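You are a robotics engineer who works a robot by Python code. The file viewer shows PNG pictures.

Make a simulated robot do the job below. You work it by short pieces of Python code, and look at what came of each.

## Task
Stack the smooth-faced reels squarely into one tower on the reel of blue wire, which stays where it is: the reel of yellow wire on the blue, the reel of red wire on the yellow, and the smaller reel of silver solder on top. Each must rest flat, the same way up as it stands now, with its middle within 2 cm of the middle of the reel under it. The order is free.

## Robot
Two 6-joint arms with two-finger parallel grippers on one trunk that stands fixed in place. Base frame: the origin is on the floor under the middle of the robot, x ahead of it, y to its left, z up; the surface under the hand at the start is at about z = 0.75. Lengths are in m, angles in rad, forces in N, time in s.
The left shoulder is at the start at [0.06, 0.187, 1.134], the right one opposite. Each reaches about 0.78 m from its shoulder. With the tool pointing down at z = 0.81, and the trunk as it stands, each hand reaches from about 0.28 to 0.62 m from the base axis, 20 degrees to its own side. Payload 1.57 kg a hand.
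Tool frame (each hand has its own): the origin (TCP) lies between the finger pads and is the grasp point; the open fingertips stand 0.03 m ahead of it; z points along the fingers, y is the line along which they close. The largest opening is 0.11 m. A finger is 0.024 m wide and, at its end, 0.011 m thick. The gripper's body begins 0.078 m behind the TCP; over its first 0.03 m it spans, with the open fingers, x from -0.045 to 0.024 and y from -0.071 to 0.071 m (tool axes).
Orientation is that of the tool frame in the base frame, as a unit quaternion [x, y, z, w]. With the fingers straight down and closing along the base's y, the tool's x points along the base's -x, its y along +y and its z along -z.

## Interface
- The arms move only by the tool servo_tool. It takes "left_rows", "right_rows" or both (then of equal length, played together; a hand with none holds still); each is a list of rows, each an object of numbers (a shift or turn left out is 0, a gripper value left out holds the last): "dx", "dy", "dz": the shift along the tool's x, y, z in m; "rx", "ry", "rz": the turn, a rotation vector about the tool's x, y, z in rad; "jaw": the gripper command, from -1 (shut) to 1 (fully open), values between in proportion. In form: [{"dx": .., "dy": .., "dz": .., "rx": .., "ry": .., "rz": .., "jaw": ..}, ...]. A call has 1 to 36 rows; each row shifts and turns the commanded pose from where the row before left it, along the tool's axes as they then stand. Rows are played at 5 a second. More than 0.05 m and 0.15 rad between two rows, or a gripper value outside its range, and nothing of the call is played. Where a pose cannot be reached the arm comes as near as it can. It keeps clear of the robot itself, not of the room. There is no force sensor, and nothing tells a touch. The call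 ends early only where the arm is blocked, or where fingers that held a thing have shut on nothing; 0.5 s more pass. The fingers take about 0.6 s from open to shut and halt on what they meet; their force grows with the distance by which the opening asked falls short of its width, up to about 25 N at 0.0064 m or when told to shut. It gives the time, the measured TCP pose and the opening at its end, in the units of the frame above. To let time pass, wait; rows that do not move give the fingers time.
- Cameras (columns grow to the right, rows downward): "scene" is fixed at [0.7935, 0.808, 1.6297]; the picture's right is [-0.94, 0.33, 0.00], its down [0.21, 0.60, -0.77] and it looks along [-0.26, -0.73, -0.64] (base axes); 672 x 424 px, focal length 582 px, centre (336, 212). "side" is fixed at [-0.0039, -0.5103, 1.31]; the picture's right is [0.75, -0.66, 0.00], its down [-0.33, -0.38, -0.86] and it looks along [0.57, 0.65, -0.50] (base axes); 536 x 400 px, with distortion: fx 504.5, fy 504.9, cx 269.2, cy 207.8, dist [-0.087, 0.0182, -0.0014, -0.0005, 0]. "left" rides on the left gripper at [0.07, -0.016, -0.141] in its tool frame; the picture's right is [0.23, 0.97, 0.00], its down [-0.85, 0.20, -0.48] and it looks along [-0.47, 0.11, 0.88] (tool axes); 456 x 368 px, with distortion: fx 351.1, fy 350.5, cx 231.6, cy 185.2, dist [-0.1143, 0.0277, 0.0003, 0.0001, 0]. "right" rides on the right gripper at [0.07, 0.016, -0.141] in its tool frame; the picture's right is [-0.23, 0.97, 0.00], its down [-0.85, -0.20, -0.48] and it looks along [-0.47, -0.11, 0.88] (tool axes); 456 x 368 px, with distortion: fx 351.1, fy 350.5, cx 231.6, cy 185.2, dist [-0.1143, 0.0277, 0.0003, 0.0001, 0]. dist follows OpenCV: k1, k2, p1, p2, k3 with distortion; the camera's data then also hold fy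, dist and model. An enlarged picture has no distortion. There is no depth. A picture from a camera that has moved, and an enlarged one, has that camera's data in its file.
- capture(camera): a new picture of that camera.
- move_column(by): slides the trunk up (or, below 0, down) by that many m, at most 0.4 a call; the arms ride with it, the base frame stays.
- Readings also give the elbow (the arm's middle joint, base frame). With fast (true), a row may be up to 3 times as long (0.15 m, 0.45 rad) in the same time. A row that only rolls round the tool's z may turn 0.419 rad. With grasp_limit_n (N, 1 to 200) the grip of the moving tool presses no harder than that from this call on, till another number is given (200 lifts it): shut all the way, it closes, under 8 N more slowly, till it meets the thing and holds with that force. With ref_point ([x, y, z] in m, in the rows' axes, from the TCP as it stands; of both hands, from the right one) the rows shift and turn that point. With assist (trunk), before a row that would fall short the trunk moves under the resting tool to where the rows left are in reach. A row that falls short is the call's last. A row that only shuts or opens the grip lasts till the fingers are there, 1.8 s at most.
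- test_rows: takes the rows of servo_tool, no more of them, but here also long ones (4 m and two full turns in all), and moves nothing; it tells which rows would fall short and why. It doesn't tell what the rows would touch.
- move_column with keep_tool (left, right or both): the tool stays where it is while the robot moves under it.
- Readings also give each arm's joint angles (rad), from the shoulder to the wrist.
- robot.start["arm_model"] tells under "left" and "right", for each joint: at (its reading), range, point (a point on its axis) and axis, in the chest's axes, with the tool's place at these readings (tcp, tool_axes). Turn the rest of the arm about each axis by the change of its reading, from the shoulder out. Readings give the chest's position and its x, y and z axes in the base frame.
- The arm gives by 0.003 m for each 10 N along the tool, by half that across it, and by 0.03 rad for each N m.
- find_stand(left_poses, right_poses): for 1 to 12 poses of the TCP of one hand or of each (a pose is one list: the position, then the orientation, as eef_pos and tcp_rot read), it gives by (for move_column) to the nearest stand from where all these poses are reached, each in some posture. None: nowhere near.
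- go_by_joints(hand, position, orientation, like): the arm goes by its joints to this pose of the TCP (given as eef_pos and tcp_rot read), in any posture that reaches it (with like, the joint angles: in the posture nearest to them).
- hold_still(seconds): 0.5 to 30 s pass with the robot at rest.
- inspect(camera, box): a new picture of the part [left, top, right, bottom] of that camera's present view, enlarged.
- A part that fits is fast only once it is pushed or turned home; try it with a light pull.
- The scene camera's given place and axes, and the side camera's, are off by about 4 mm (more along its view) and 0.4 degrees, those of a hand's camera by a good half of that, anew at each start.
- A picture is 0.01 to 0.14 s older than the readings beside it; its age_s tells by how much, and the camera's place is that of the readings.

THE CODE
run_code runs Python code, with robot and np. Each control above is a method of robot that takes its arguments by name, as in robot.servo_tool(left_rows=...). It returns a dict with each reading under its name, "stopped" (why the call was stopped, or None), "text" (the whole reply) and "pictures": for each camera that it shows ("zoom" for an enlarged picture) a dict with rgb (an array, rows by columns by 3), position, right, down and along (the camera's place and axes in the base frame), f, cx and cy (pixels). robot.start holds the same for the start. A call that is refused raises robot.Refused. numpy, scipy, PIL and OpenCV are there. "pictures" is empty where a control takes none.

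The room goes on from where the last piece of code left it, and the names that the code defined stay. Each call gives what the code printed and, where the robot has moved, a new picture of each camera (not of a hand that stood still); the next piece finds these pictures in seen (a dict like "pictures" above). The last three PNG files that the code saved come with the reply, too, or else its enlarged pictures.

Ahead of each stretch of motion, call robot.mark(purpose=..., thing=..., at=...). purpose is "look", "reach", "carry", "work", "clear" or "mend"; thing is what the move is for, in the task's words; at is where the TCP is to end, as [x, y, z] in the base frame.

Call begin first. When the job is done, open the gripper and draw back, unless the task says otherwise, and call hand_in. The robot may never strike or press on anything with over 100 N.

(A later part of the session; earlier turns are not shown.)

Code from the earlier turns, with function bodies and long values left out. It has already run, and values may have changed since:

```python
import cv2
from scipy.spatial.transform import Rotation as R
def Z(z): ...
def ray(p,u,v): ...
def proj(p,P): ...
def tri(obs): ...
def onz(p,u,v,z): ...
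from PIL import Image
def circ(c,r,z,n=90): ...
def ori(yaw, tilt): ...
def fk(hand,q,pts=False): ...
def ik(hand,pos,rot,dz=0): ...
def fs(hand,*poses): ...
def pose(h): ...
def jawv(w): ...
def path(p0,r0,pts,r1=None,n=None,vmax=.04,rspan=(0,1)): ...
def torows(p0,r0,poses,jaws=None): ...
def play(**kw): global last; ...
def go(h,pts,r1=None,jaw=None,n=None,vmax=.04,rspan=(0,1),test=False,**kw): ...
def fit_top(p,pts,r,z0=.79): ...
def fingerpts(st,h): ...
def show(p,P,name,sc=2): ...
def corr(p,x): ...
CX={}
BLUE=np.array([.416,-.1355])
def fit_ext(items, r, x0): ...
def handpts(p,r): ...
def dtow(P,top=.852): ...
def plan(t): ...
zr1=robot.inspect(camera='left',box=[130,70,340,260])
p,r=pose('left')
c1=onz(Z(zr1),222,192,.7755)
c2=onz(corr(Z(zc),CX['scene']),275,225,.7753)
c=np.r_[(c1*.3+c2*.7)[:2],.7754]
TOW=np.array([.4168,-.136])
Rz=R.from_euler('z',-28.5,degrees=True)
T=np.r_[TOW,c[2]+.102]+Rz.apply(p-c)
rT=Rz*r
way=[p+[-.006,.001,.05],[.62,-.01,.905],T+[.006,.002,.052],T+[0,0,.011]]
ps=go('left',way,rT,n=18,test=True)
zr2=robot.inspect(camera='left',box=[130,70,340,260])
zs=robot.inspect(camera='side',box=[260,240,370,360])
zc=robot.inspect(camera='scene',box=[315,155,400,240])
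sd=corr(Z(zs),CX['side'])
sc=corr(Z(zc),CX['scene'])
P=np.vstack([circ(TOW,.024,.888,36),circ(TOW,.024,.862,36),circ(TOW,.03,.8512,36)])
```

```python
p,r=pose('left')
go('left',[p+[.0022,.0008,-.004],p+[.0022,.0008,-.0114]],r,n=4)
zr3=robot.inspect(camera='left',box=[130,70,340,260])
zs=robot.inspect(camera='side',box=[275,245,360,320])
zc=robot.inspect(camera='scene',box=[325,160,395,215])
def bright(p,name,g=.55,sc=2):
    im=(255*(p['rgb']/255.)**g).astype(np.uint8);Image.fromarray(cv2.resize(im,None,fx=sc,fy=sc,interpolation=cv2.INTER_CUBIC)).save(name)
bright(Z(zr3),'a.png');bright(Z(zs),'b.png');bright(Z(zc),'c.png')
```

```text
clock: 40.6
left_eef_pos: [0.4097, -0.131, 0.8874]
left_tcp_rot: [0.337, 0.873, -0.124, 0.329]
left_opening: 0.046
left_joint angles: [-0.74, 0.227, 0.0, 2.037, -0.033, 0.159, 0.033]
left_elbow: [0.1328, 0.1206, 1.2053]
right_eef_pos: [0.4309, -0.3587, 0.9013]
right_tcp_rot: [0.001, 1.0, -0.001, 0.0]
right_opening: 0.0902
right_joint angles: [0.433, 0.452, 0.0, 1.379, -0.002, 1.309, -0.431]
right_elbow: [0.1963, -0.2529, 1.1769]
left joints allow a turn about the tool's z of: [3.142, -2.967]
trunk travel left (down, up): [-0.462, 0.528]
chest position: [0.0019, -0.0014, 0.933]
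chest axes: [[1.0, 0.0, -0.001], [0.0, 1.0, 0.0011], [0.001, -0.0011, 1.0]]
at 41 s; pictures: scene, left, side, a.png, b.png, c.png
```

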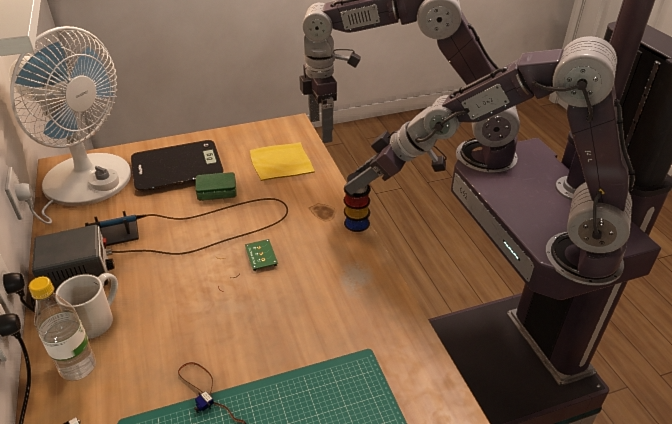

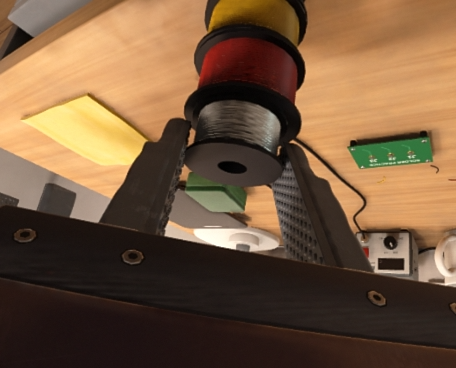

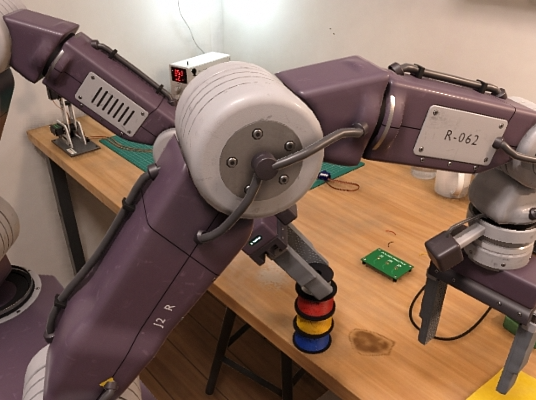

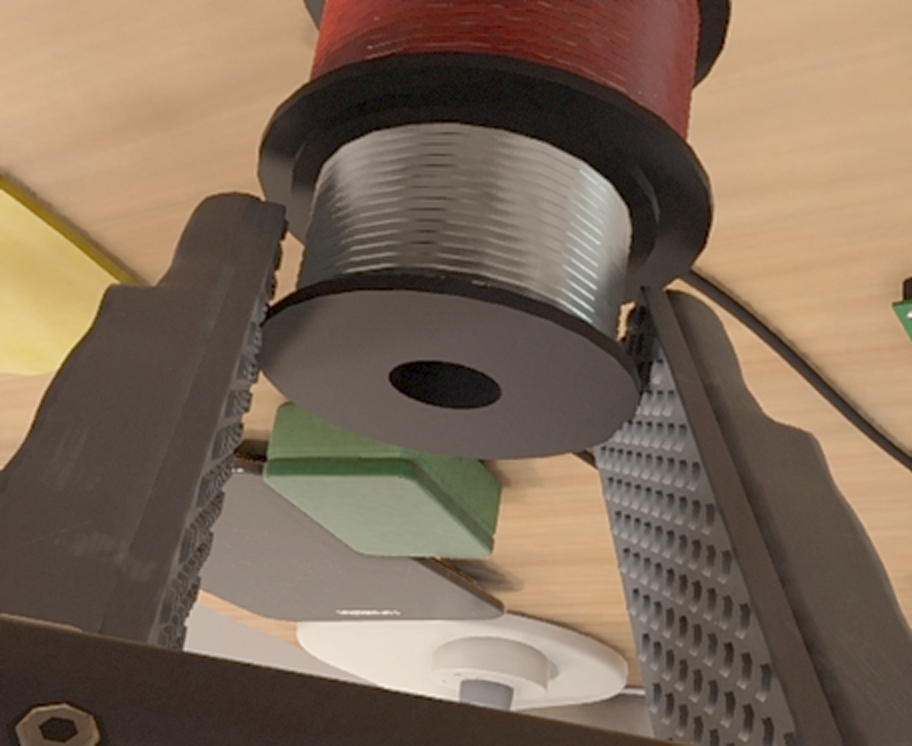

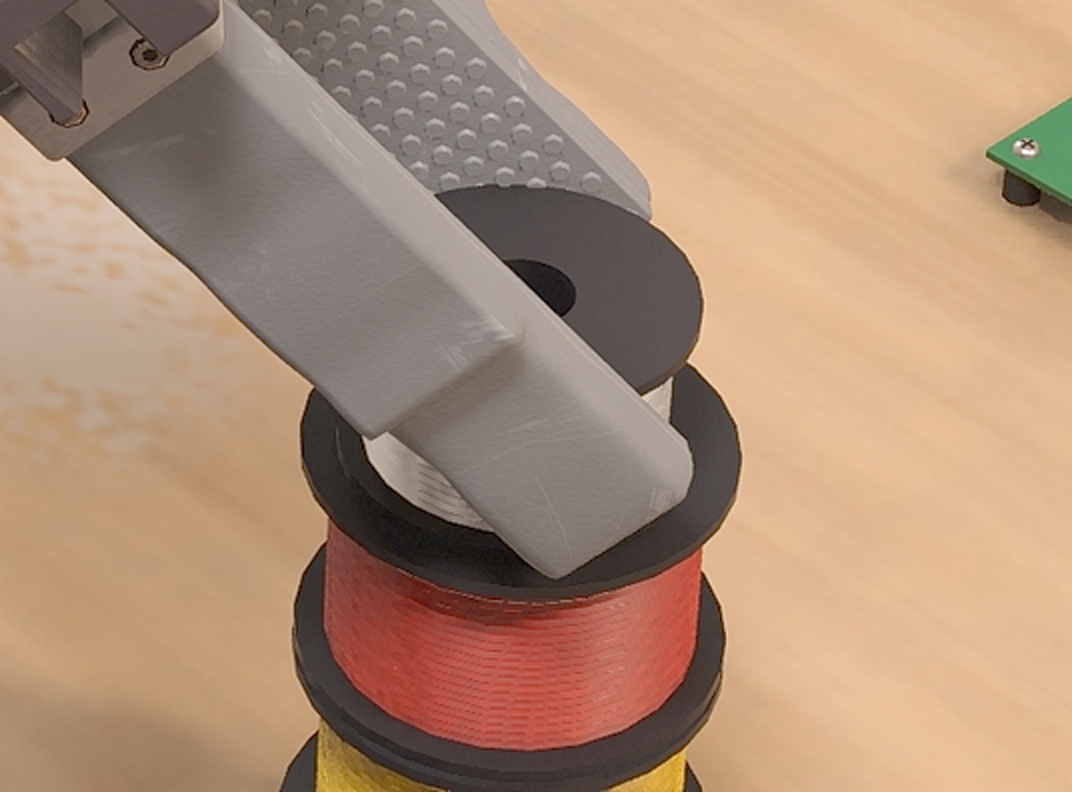

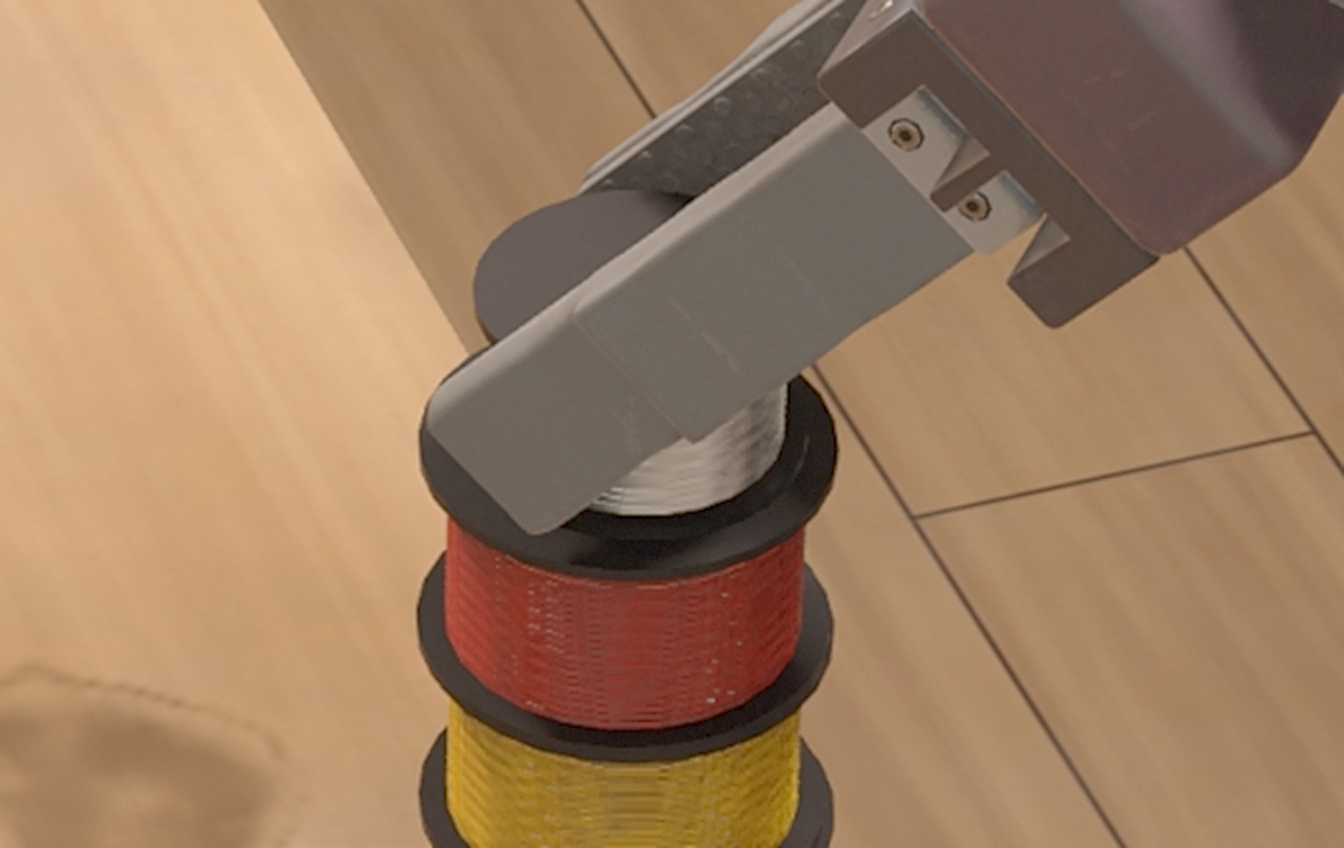

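```python
p,r=pose('left')
END=p+[-.03,.035,.115]
rows=[{'jaw':jawv(.09)}]+torows(p,r,path(p,r,[p+[-.004,.004,.06],END],r,n=7))
tr=robot.test_rows(left_rows=rows)['text'];print(tr)
if 'every row' in tr:
    robot.mark(purpose='clear',thing='reel of silver solder',at=list(map(float,END)))
    play(left_rows=rows)
    zs=robot.inspect(camera='side',box=[260,245,370,360])
    zc=robot.inspect(camera='scene',box=[315,160,400,240])
    sd=corr(Z(zs),CX['side']);sc=corr(Z(zc),CX['scene'])
    P=np.vstack([circ(BLUE,.024,.8772,36),[[*BLUE,.8772]],circ(BLUE,.03,.7495,36)])
    show(sd,P,'a.png');show(sc,P,'b.png')
```

```text
every row is in reach
clock: 43.0
left_eef_pos: [0.3773, -0.0956, 1.0014]
left_tcp_rot: [0.338, 0.874, -0.125, 0.328]
left_opening: 0.09
left_joint angles: [-0.728, -0.072, 0.0, 1.915, 0.005, 0.579, -0.012]
left_elbow: [0.071, 0.1802, 1.2179]
right_eef_pos: [0.4306, -0.3586, 0.9015]
right_tcp_rot: [0.001, 1.0, -0.001, 0.0]
right_opening: 0.0902
right_joint angles: [0.433, 0.452, 0.0, 1.379, -0.002, 1.309, -0.431]
right_elbow: [0.1963, -0.2529, 1.1769]
left joints allow a turn about the tool's z of: [2.967, -2.967]
trunk travel left (down, up): [-0.462, 0.528]
chest position: [0.0017, -0.0012, 0.933]
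chest axes: [[1.0, 0.0, -0.0007], [0.0, 1.0, 0.0009], [0.0007, -0.0009, 1.0]]
at 43 s; pictures: scene, left, side, a.png, b.png
```

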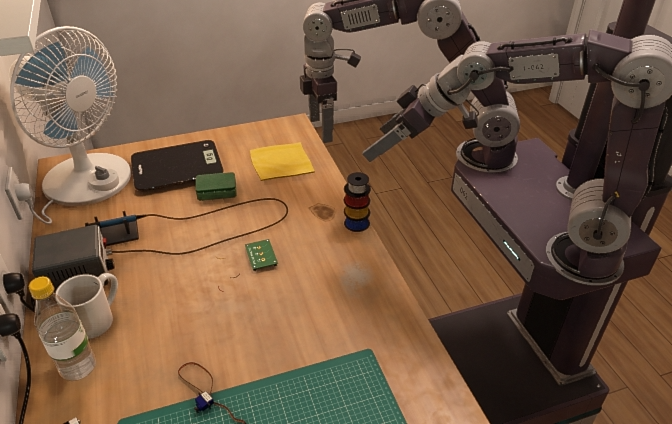

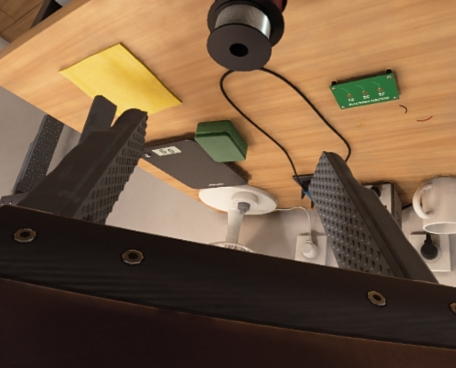

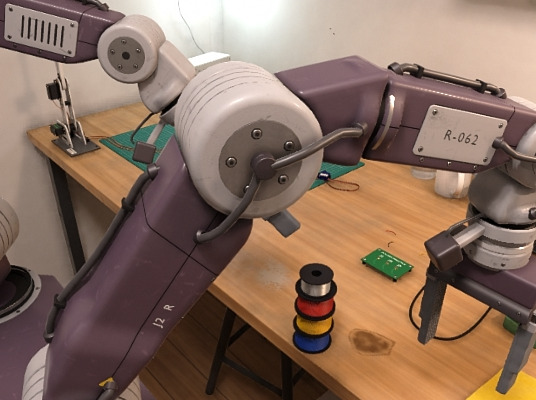

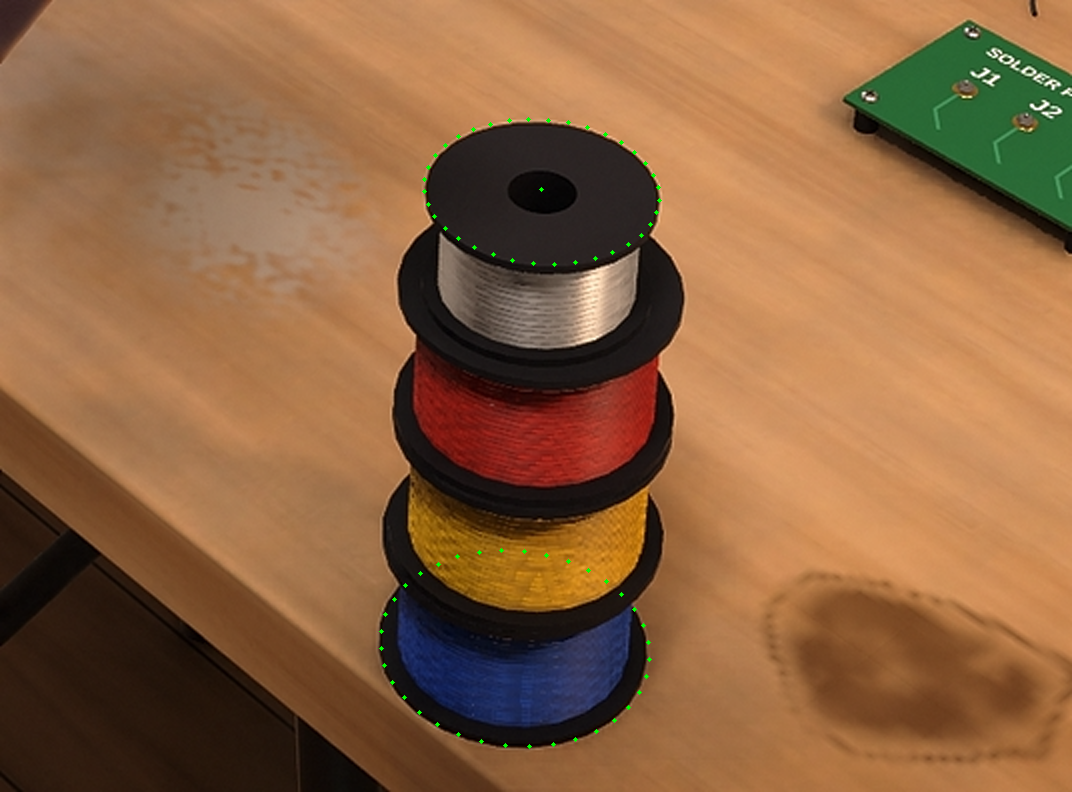

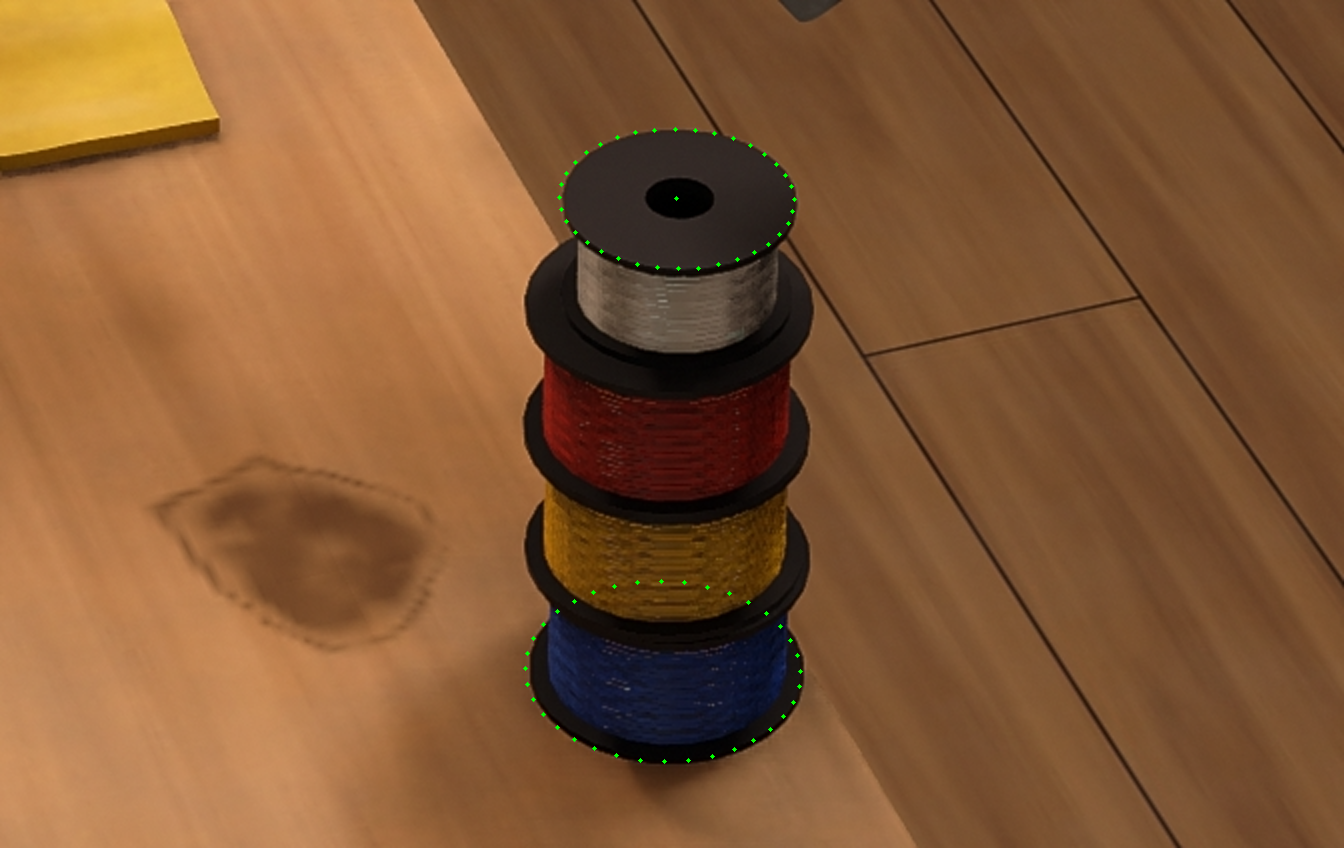

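Request:
hand_in()

```text
Handed in.
```

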